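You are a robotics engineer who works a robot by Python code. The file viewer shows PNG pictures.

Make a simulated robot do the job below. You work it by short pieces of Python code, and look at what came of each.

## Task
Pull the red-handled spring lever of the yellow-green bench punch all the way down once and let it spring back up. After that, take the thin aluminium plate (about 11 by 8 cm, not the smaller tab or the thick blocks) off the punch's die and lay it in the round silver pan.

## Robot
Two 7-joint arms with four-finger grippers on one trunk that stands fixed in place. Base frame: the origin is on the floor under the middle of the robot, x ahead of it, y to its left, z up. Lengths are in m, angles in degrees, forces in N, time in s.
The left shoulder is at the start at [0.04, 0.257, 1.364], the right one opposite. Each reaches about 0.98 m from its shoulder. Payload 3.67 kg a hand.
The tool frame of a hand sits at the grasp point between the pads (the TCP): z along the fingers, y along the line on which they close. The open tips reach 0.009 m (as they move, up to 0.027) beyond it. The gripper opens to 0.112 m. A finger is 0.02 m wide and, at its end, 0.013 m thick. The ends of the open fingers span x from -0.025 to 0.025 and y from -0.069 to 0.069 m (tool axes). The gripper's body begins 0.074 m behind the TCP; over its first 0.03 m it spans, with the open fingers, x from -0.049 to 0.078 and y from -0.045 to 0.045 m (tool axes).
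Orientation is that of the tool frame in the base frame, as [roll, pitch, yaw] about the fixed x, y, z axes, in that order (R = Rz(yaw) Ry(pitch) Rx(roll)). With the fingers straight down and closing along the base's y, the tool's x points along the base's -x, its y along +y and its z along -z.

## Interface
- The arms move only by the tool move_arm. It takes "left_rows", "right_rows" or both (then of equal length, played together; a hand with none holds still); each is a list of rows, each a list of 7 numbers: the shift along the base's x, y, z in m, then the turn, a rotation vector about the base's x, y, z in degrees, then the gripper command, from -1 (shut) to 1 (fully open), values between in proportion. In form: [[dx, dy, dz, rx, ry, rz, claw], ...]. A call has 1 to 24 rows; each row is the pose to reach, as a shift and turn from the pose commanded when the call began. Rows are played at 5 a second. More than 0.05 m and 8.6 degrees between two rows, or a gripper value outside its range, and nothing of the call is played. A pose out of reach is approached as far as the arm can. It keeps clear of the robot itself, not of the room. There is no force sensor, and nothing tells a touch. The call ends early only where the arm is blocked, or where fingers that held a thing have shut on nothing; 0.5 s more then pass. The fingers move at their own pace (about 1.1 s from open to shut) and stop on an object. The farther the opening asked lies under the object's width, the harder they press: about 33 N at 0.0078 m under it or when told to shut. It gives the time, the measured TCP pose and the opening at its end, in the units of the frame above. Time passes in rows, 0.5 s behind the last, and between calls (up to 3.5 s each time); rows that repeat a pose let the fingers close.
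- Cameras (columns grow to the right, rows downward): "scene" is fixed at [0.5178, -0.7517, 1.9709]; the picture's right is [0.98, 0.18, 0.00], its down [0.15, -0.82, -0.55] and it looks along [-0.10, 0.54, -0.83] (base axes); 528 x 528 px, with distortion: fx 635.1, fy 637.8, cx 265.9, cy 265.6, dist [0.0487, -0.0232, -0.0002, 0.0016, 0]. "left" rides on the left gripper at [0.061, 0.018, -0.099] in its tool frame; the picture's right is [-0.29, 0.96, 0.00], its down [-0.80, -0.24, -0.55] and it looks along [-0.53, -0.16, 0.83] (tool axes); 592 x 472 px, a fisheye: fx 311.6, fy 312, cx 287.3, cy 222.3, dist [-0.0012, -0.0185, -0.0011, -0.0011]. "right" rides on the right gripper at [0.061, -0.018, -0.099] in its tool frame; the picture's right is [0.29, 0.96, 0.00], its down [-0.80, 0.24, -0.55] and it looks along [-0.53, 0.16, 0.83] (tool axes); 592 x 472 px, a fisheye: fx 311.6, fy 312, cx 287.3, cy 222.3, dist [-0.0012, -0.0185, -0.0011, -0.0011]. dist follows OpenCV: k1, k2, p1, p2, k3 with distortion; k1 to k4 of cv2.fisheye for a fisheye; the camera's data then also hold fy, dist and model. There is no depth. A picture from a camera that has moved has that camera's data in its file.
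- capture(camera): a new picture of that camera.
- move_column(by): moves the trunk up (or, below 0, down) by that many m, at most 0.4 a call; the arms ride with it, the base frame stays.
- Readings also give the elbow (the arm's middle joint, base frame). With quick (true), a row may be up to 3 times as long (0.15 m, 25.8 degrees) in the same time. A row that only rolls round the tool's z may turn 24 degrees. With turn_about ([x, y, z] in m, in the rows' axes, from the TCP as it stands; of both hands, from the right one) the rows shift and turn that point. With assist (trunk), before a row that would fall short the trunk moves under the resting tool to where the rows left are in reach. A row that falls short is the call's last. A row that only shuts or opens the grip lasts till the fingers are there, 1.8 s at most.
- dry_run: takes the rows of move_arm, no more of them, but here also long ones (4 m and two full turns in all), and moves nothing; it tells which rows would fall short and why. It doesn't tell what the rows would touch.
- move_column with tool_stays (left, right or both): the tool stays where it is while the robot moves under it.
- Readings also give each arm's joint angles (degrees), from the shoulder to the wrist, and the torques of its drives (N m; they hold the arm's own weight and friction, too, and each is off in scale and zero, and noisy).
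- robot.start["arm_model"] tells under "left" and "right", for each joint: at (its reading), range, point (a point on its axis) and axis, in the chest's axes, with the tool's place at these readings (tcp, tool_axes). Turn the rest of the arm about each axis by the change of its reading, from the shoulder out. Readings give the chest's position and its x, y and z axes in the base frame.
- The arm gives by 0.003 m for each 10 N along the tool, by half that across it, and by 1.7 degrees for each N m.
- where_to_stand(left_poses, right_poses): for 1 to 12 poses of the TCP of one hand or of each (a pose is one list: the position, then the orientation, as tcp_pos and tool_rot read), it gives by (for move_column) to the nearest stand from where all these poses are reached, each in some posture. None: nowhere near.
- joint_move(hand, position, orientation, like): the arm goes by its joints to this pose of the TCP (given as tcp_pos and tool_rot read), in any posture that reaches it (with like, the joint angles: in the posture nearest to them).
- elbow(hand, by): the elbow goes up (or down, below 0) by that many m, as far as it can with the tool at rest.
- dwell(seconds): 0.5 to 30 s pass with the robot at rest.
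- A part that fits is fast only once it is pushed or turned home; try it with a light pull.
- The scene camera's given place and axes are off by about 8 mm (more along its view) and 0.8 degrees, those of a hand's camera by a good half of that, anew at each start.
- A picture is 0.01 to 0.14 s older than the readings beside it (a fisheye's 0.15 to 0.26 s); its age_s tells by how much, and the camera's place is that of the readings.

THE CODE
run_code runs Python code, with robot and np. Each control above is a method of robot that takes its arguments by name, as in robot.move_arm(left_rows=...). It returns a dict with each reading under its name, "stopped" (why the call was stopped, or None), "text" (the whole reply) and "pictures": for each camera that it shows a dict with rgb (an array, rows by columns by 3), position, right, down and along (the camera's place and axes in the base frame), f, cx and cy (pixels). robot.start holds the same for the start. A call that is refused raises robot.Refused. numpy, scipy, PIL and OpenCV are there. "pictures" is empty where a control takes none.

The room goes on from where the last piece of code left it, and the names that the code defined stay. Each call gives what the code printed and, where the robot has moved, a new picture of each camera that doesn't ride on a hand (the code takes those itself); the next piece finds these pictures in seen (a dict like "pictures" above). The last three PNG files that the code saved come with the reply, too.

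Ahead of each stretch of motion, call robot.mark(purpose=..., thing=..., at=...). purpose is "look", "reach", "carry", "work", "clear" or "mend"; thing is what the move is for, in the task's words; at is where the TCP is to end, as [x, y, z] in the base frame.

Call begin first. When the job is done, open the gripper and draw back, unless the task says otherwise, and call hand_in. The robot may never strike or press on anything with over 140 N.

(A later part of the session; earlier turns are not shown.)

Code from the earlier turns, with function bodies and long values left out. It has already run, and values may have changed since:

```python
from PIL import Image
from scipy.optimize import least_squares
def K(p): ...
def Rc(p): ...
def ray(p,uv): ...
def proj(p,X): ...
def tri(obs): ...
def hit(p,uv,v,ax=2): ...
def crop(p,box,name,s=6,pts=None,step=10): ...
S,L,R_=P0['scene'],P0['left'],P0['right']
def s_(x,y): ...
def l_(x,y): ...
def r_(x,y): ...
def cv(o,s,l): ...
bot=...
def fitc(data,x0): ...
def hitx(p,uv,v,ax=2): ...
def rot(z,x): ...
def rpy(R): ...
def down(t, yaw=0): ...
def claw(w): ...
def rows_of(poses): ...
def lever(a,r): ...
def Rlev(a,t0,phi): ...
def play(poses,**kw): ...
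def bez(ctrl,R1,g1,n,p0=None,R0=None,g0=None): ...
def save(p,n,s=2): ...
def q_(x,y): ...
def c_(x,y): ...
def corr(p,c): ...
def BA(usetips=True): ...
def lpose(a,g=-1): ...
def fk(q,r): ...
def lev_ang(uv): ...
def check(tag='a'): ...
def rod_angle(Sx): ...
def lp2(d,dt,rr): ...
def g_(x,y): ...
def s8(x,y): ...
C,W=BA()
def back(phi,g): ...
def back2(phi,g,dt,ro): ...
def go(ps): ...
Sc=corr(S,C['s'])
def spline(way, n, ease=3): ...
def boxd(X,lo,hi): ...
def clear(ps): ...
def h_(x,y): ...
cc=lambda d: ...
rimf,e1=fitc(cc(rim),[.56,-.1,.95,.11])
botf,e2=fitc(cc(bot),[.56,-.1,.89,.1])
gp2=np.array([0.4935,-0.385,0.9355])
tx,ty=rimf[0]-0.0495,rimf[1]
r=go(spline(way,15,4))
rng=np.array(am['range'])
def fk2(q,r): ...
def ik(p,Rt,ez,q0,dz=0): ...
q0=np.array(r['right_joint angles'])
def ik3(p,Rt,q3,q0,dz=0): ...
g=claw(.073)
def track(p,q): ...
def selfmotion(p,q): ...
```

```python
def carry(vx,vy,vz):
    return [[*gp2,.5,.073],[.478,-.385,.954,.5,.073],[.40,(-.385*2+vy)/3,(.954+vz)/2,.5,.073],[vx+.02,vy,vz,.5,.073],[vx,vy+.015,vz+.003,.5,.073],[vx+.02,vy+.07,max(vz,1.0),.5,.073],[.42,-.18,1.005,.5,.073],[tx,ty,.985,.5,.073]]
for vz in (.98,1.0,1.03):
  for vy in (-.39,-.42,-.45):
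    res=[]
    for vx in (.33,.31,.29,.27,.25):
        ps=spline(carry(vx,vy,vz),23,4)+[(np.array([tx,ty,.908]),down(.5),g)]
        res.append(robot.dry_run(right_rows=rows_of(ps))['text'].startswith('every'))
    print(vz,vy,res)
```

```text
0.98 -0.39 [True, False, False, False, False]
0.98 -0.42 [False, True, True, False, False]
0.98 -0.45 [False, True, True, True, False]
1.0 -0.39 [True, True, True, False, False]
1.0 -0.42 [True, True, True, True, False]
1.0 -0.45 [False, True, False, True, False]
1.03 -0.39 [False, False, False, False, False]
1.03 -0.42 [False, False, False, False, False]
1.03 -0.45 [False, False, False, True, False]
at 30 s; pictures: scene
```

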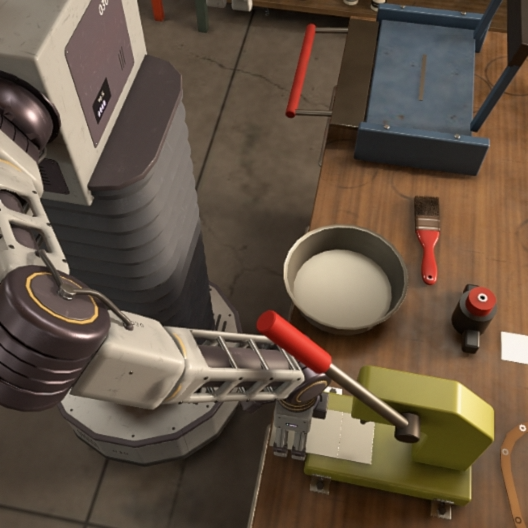

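```python
ps=spline(carry(.31,-.41,.995),23,4)
t=robot.dry_run(right_rows=rows_of(ps+[(np.array([tx,ty,.908]),down(.5),g)]))['text']; assert t.startswith('every'),t
robot.mark(purpose='carry',thing='thin aluminium plate',at=[float(tx),float(ty),0.908])
r=go(ps); r12=r
G12=robot.capture(camera='right')['pictures']['right'];S12=robot.capture(camera='scene')['pictures']['scene'];L12=robot.capture(camera='left')['pictures']['left']
th=np.radians(np.arange(0,360,10))
circ=lambda f:np.c_[f[0]+f[3]*np.cos(th),f[1]+f[3]*np.sin(th),f[2]+0*th]
crop(G12,(0,0,592,472),'a.png',2,pts=proj(corr(G12,C['r']),np.r_[circ(rimf),circ(botf)]),step=50)
crop(S12,(240,190,520,528),'b.png',3,step=20)
crop(L12,(140,40,400,310),'c.png',4,step=20)
```

```text
Traceback (most recent call last):
  File "code38", line 3, in <module>
    t=robot.dry_run(right_rows=rows_of(ps+[(np.array([tx,ty,.908]),down(.5),g)]))['text']; assert t.startswith('every'),t
                                                                                                  ~~~~~~~~~~~~^^^^^^^^^
AssertionError: right hand would fall short: row 20, 21, 22, 23, 24 (row 20: joint 1, 2 at its end (1 is at the shoulder); short by 0.022 m and 0.0 degrees; another posture of the arm reaches the last pose; with assist the robot looks for a place from which the rows are in reach)
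at 30 s; pictures: scene
```

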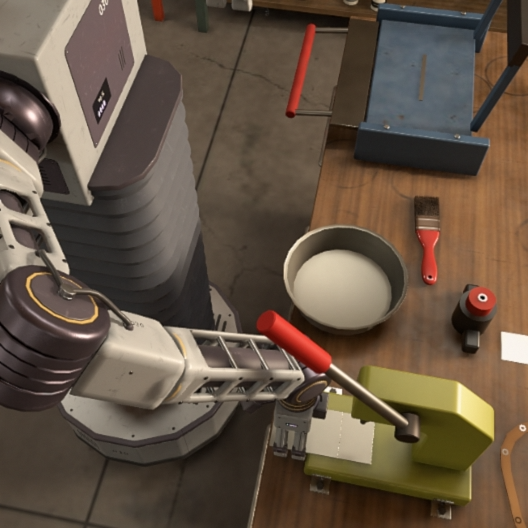

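```python
for cand in [(.31,-.39,1.0),(.31,-.42,1.0),(.33,-.42,1.0)]:
    ps=spline(carry(*cand),23,4)
    oks=[robot.dry_run(right_rows=rows_of(ps+e))['text'].startswith('every') for e in ([],[],[(np.array([tx,ty,.908]),down(.5),g)])]
    print(cand,oks)
    if all(oks): break
assert all(oks)
robot.mark(purpose='carry',thing='thin aluminium plate',at=[float(tx),float(ty),0.908])
r=go(ps); r12=r
G12=robot.capture(camera='right')['pictures']['right'];S12=robot.capture(camera='scene')['pictures']['scene'];L12=robot.capture(camera='left')['pictures']['left']
th=np.radians(np.arange(0,360,10))
circ=lambda f:np.c_[f[0]+f[3]*np.cos(th),f[1]+f[3]*np.sin(th),f[2]+0*th]
crop(G12,(0,0,592,472),'a.png',2,pts=proj(corr(G12,C['r']),np.r_[circ(rimf),circ(botf)]),step=50)
crop(S12,(240,190,520,528),'b.png',3,step=20)
crop(L12,(140,40,400,310),'c.png',4,step=20)
```

```text
(0.31, -0.39, 1.0) [True, True, True]
stopped: None | cmd [ 0.4911 -0.0823  0.985 ] [180.    0.5 180. ] | tcp [0.4912, -0.0829, 0.9857] [179.9, 0.4, -179.9] w 0.0805
 q [43.7, 31.1, -59.5, 106.6, -127.3, 101.5, -119.3] tau [20.76, -0.81, 12.59, 6.6, -0.11, -0.12, -0.19]
at 37 s; pictures: scene, a.png, b.png, c.png
```

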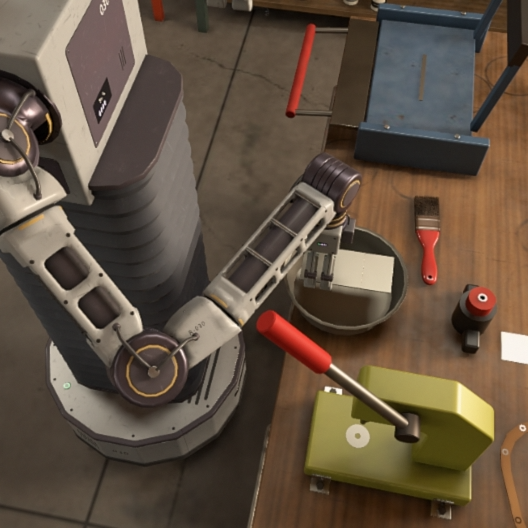

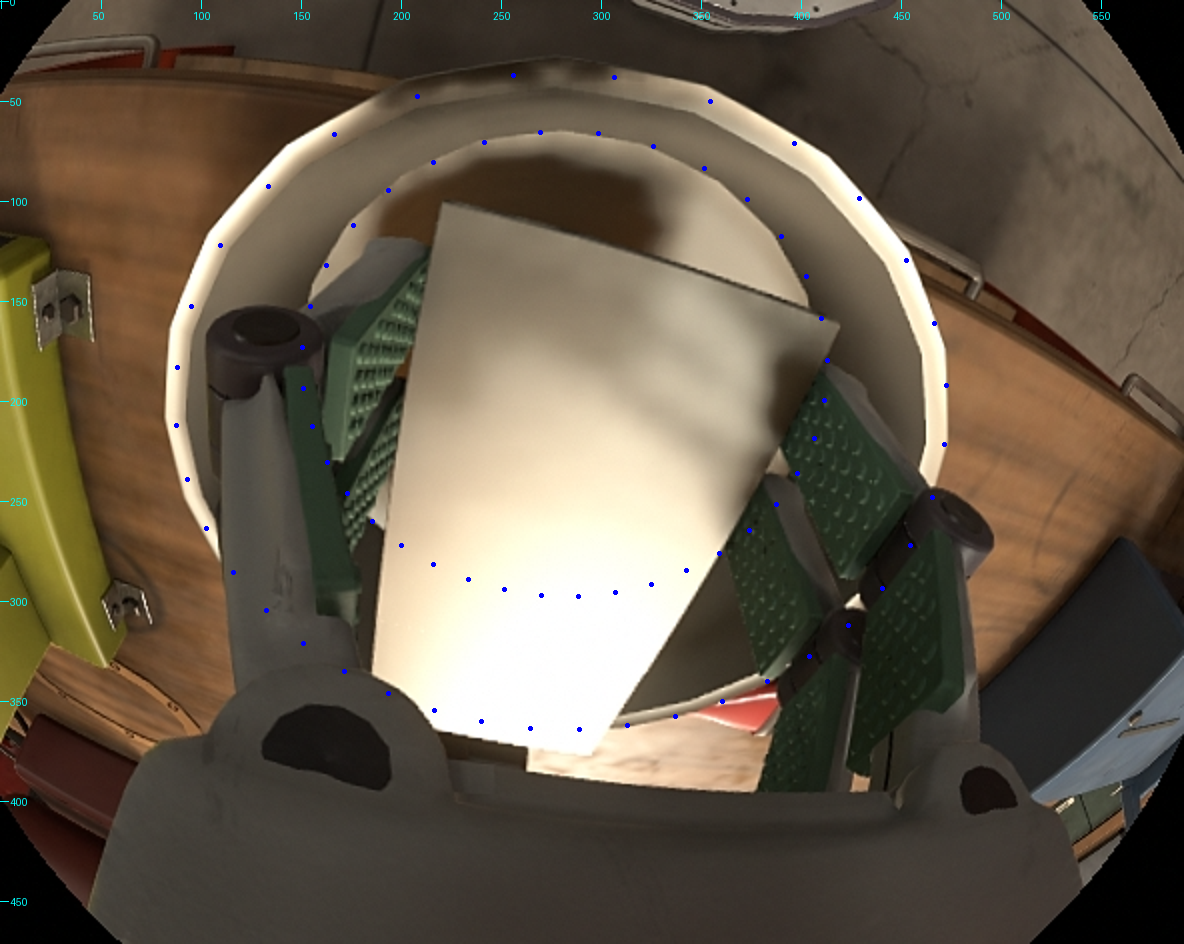

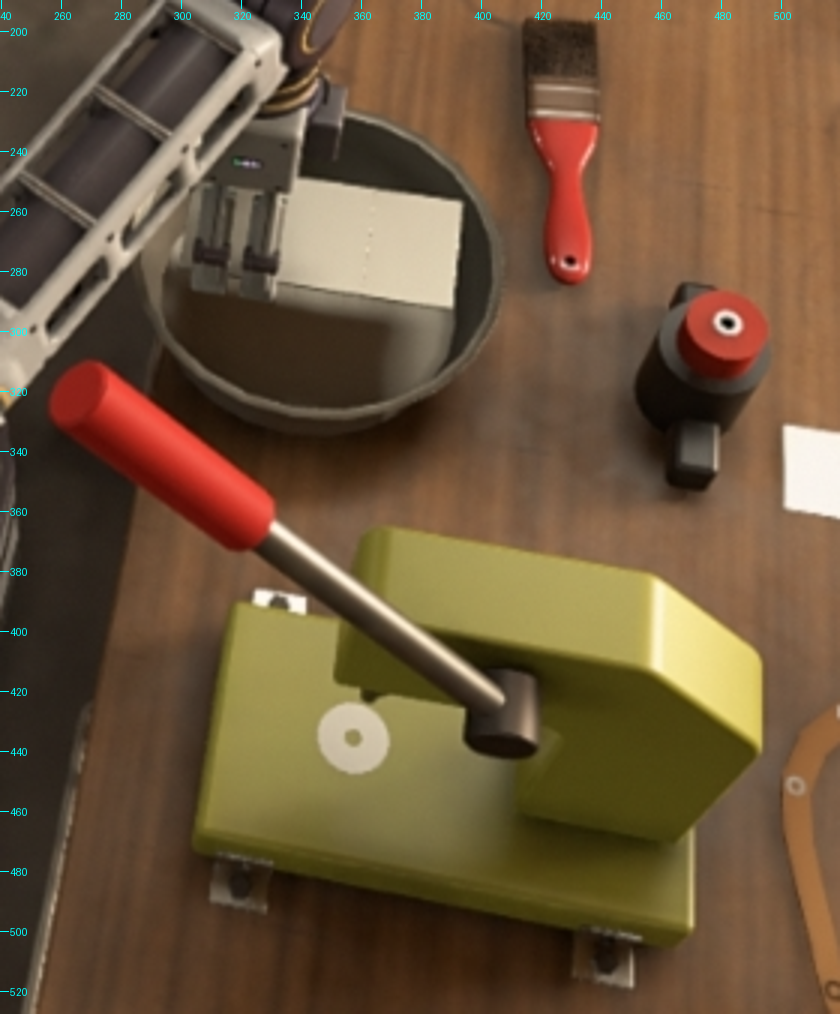

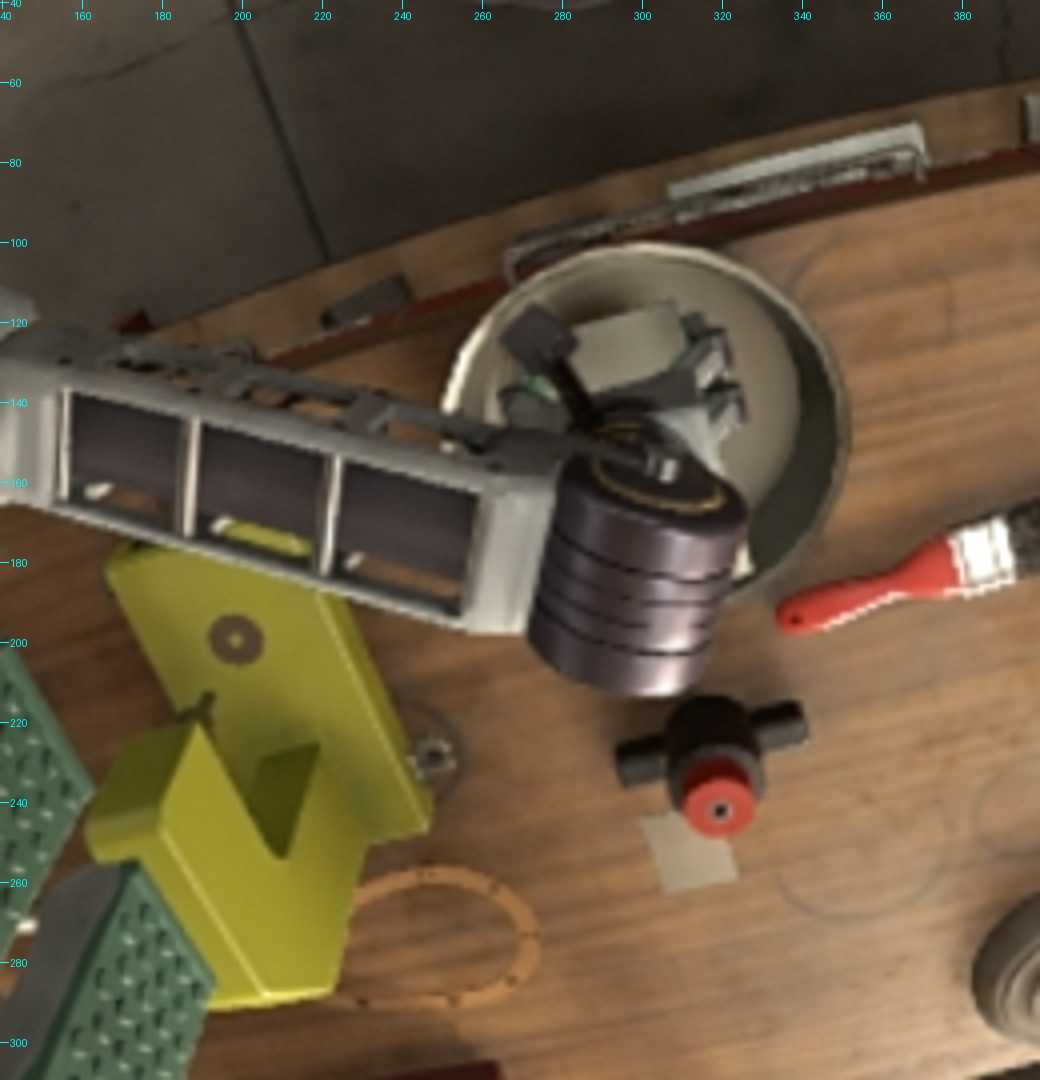

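```python
G12['cam']='r';G12c=corr(G12,C['r'])
zt=r['right_tcp_pos'][2]-0.0155
cs=[hitx(G12c,(221,101.5),zt),hitx(G12c,(419.5,162),zt),hitx(G12c,(295.5,377),zt)]
print(np.round(cs,4),'centre',((cs[0]+cs[2])/2).round(4))
print('scene far corners',hit(Sc,(240+462/3-.5,190+201/3-.5),zt),hit(Sc,(240+453/3-.5,190+308/3-.5),zt))
crop(G12,(130,20,430,180),'a.png',4)
bot2=bot+[(G12,cv((0,0),2,[(308,300),(331,238),(392,181),(470,143),(555,130),(640,142),(720,180),(782,235),(808,295)]))]
print(fitc(cc(bot2),[.56,-.1,.89,.1]))
```

```text
[[ 0.4566 -0.1257  0.9702]
 [ 0.4563 -0.0474  0.9702]
 [ 0.6266 -0.0448  0.9702]] centre [ 0.5416 -0.0852  0.9702]
scene far corners [ 0.6264 -0.0408  0.9702] [ 0.6274 -0.1209  0.9702]
(array([ 0.5411, -0.082 ,  0.8862,  0.0982]), np.float64(0.0008919849597223695))
at 37 s; pictures: a.png
```

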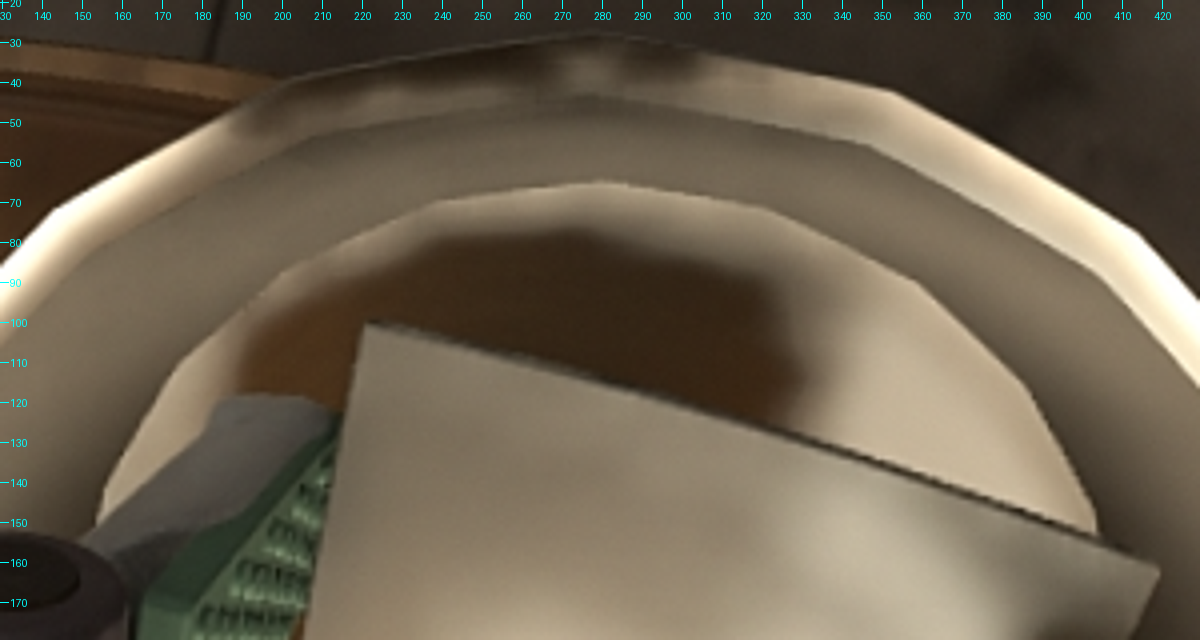

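```python
pp=np.array([0.4912,-0.0808,0.9108])
robot.mark(purpose='carry',thing='thin aluminium plate',at=pp.tolist())
r=go(bez([pp],down(-1.5),claw(.073),8)); r13=r
G13=robot.capture(camera='right')['pictures']['right'];S13=robot.capture(camera='scene')['pictures']['scene']
crop(G13,(0,0,592,472),'a.png',2,pts=proj(corr(G13,C['r']),np.r_[circ(rimf),circ(botf)]),step=50)
crop(S13,(270,210,430,350),'b.png',6,step=20)
```

```text
stopped: None | cmd [ 0.4912 -0.0808  0.9108] [180.   -1.5 180. ] | tcp [0.4908, -0.0816, 0.911] [180.0, -1.4, -179.9] w 0.0805
 q [40.1, 29.7, -62.8, 99.5, -130.6, 94.6, -122.3] tau [20.31, -1.98, 12.28, 7.05, -0.02, 0.09, -0.2]
at 39 s; pictures: scene, a.png, b.png
```

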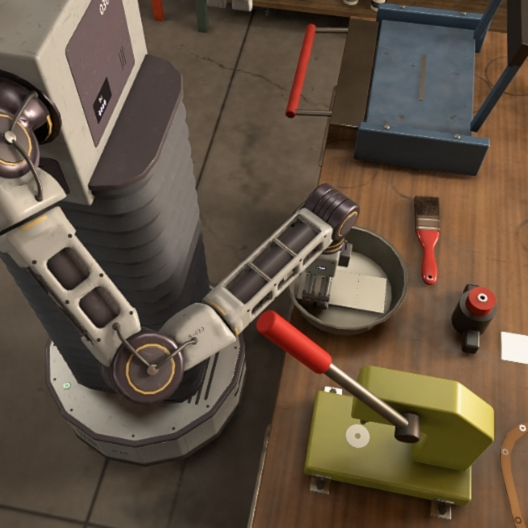

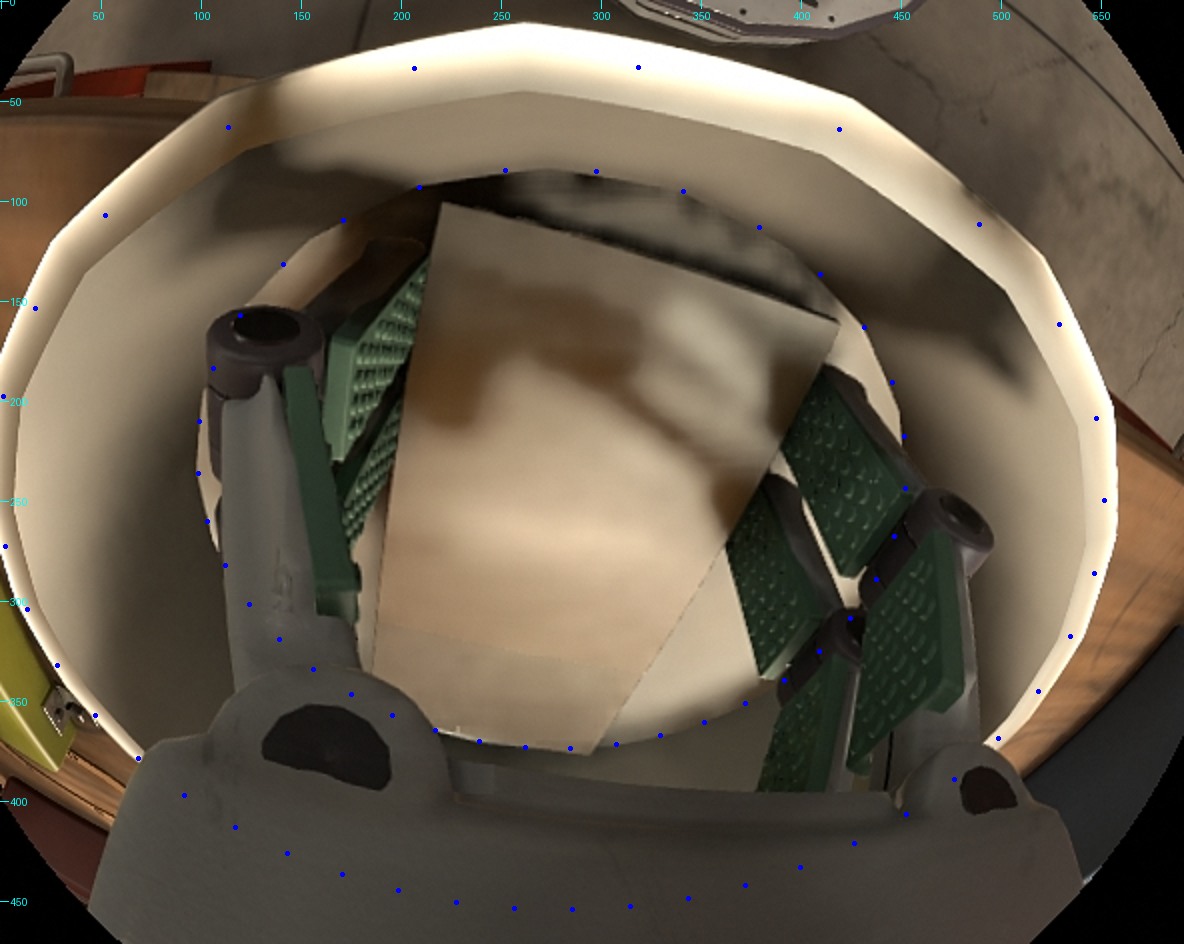

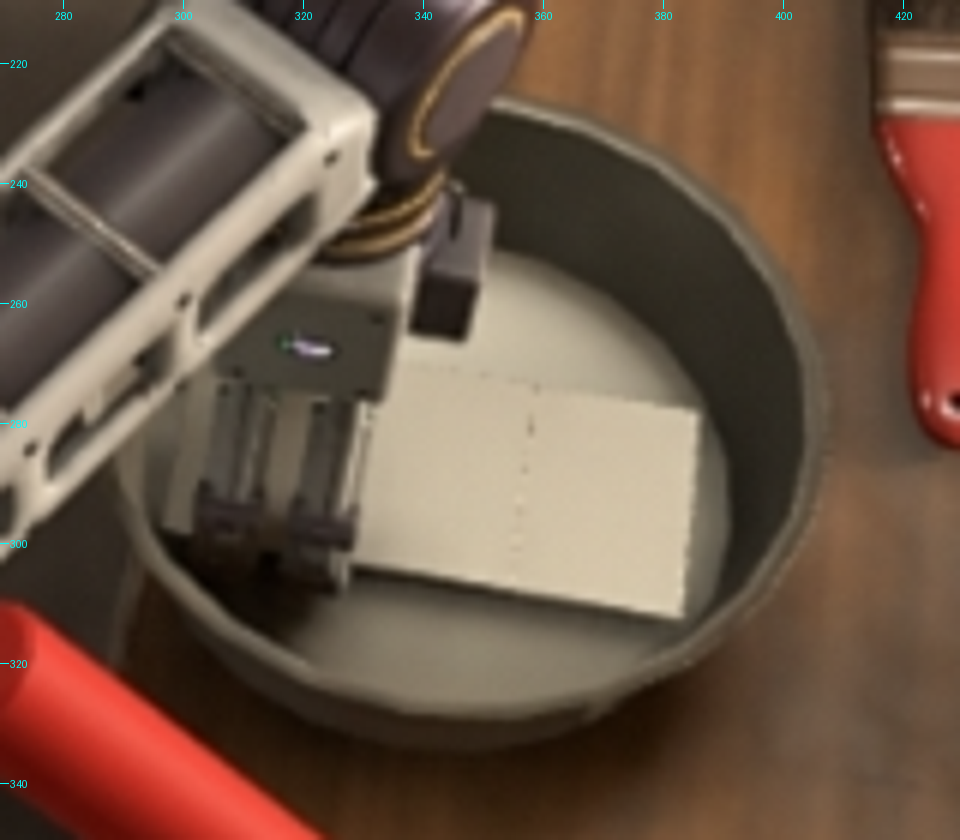

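```python
end=[0.43,-0.12,1.07]
ps=[(pp,down(-1.5),claw(.087))]+spline([[*pp,-1.5,.087],[.4925,-.081,.945,-1,.087],[.490,-.083,.99,1,.092],[.47,-.095,1.04,5,.106],[*end,10,.112]],10)
robot.mark(purpose='clear',thing='thin aluminium plate',at=end)
r=go(ps)
G14=robot.capture(camera='right')['pictures']['right'];S14=robot.capture(camera='scene')['pictures']['scene'];L14=robot.capture(camera='left')['pictures']['left']
save(G14,'a.png');Image.fromarray(np.hstack([S['rgb'],S14['rgb']])).save('b.png');save(L14,'c.png')
```

```text
stopped: None | cmd [ 0.43 -0.12  1.07] [180.  10. 180.] | tcp [0.4291, -0.121, 1.0704] [179.9, 10.0, 180.0] w 0.1104
 q [47.0, 44.6, -59.4, 129.9, -124.6, 103.1, -109.0] tau [16.57, 1.52, 12.45, 4.63, -0.34, -0.16, -0.21]
at 42 s; pictures: scene, a.png, b.png, c.png
```

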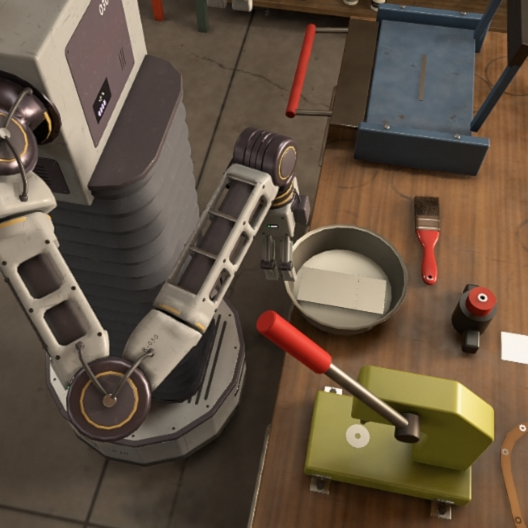

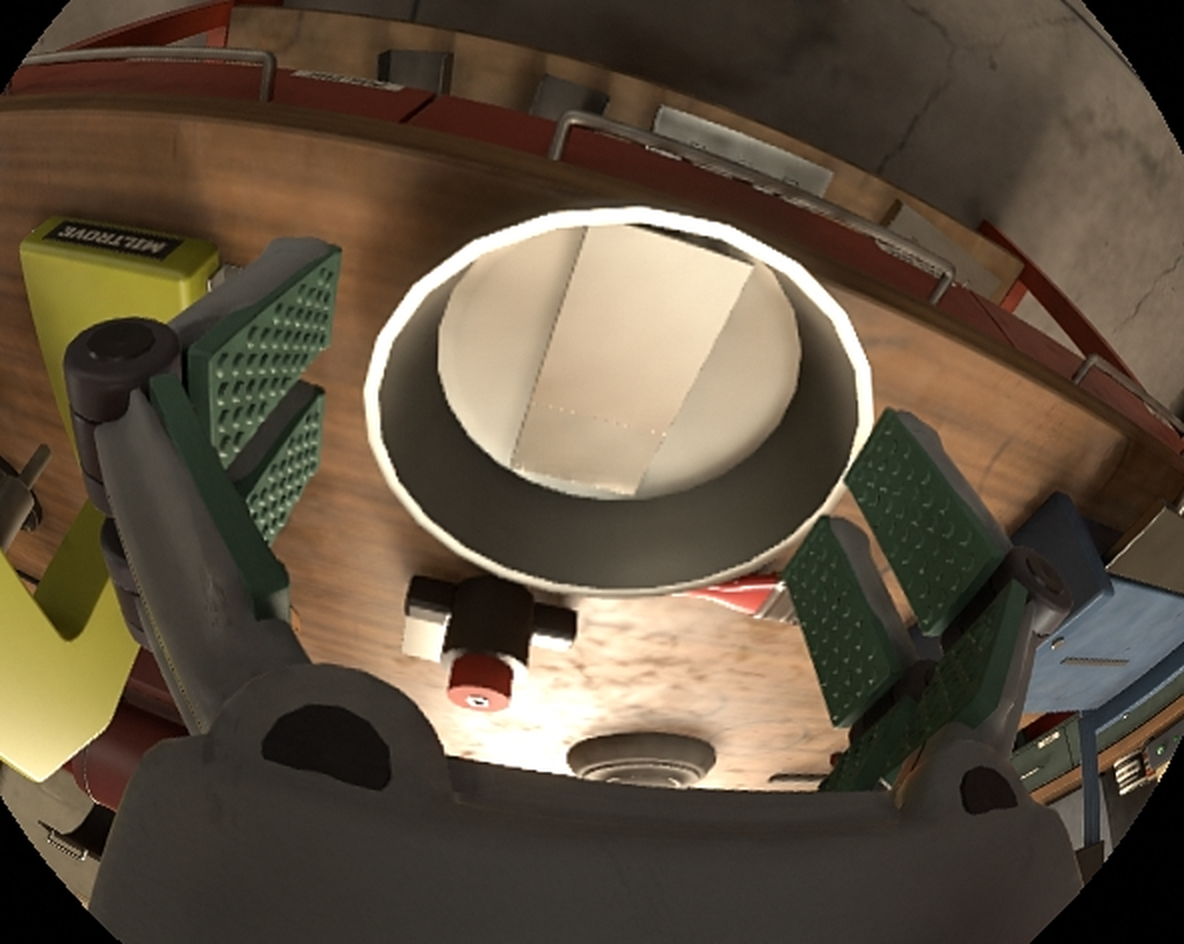

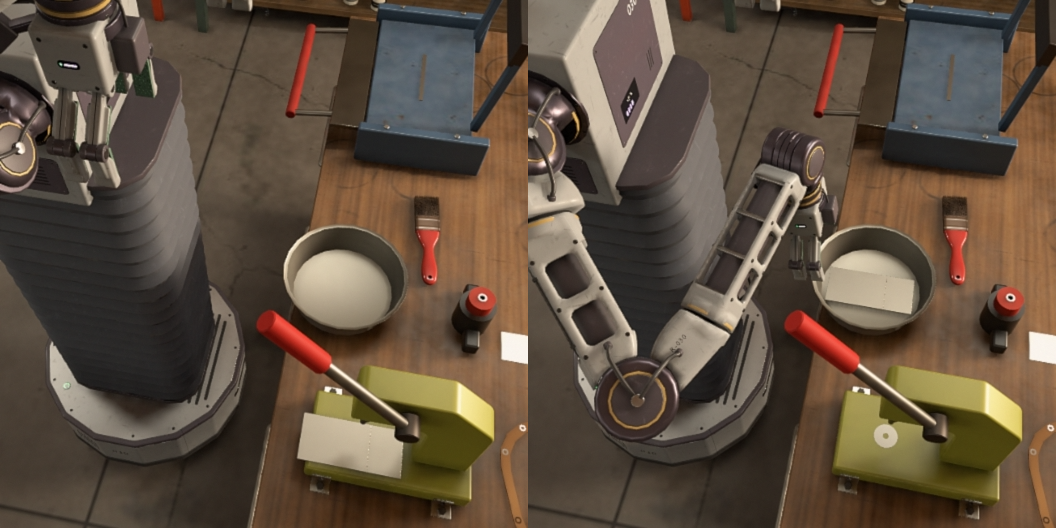

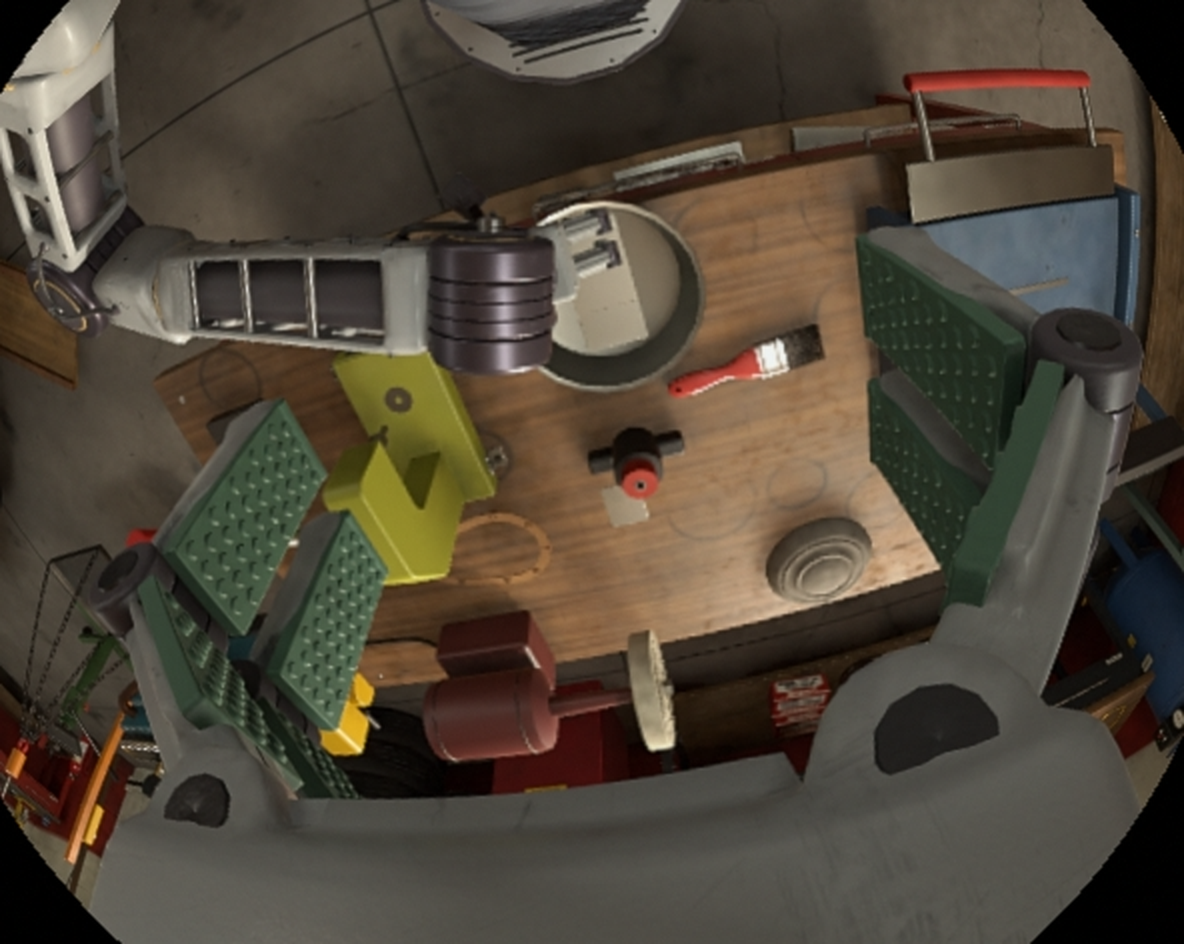

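Request:
hand_in()

```text
Handed in.
```

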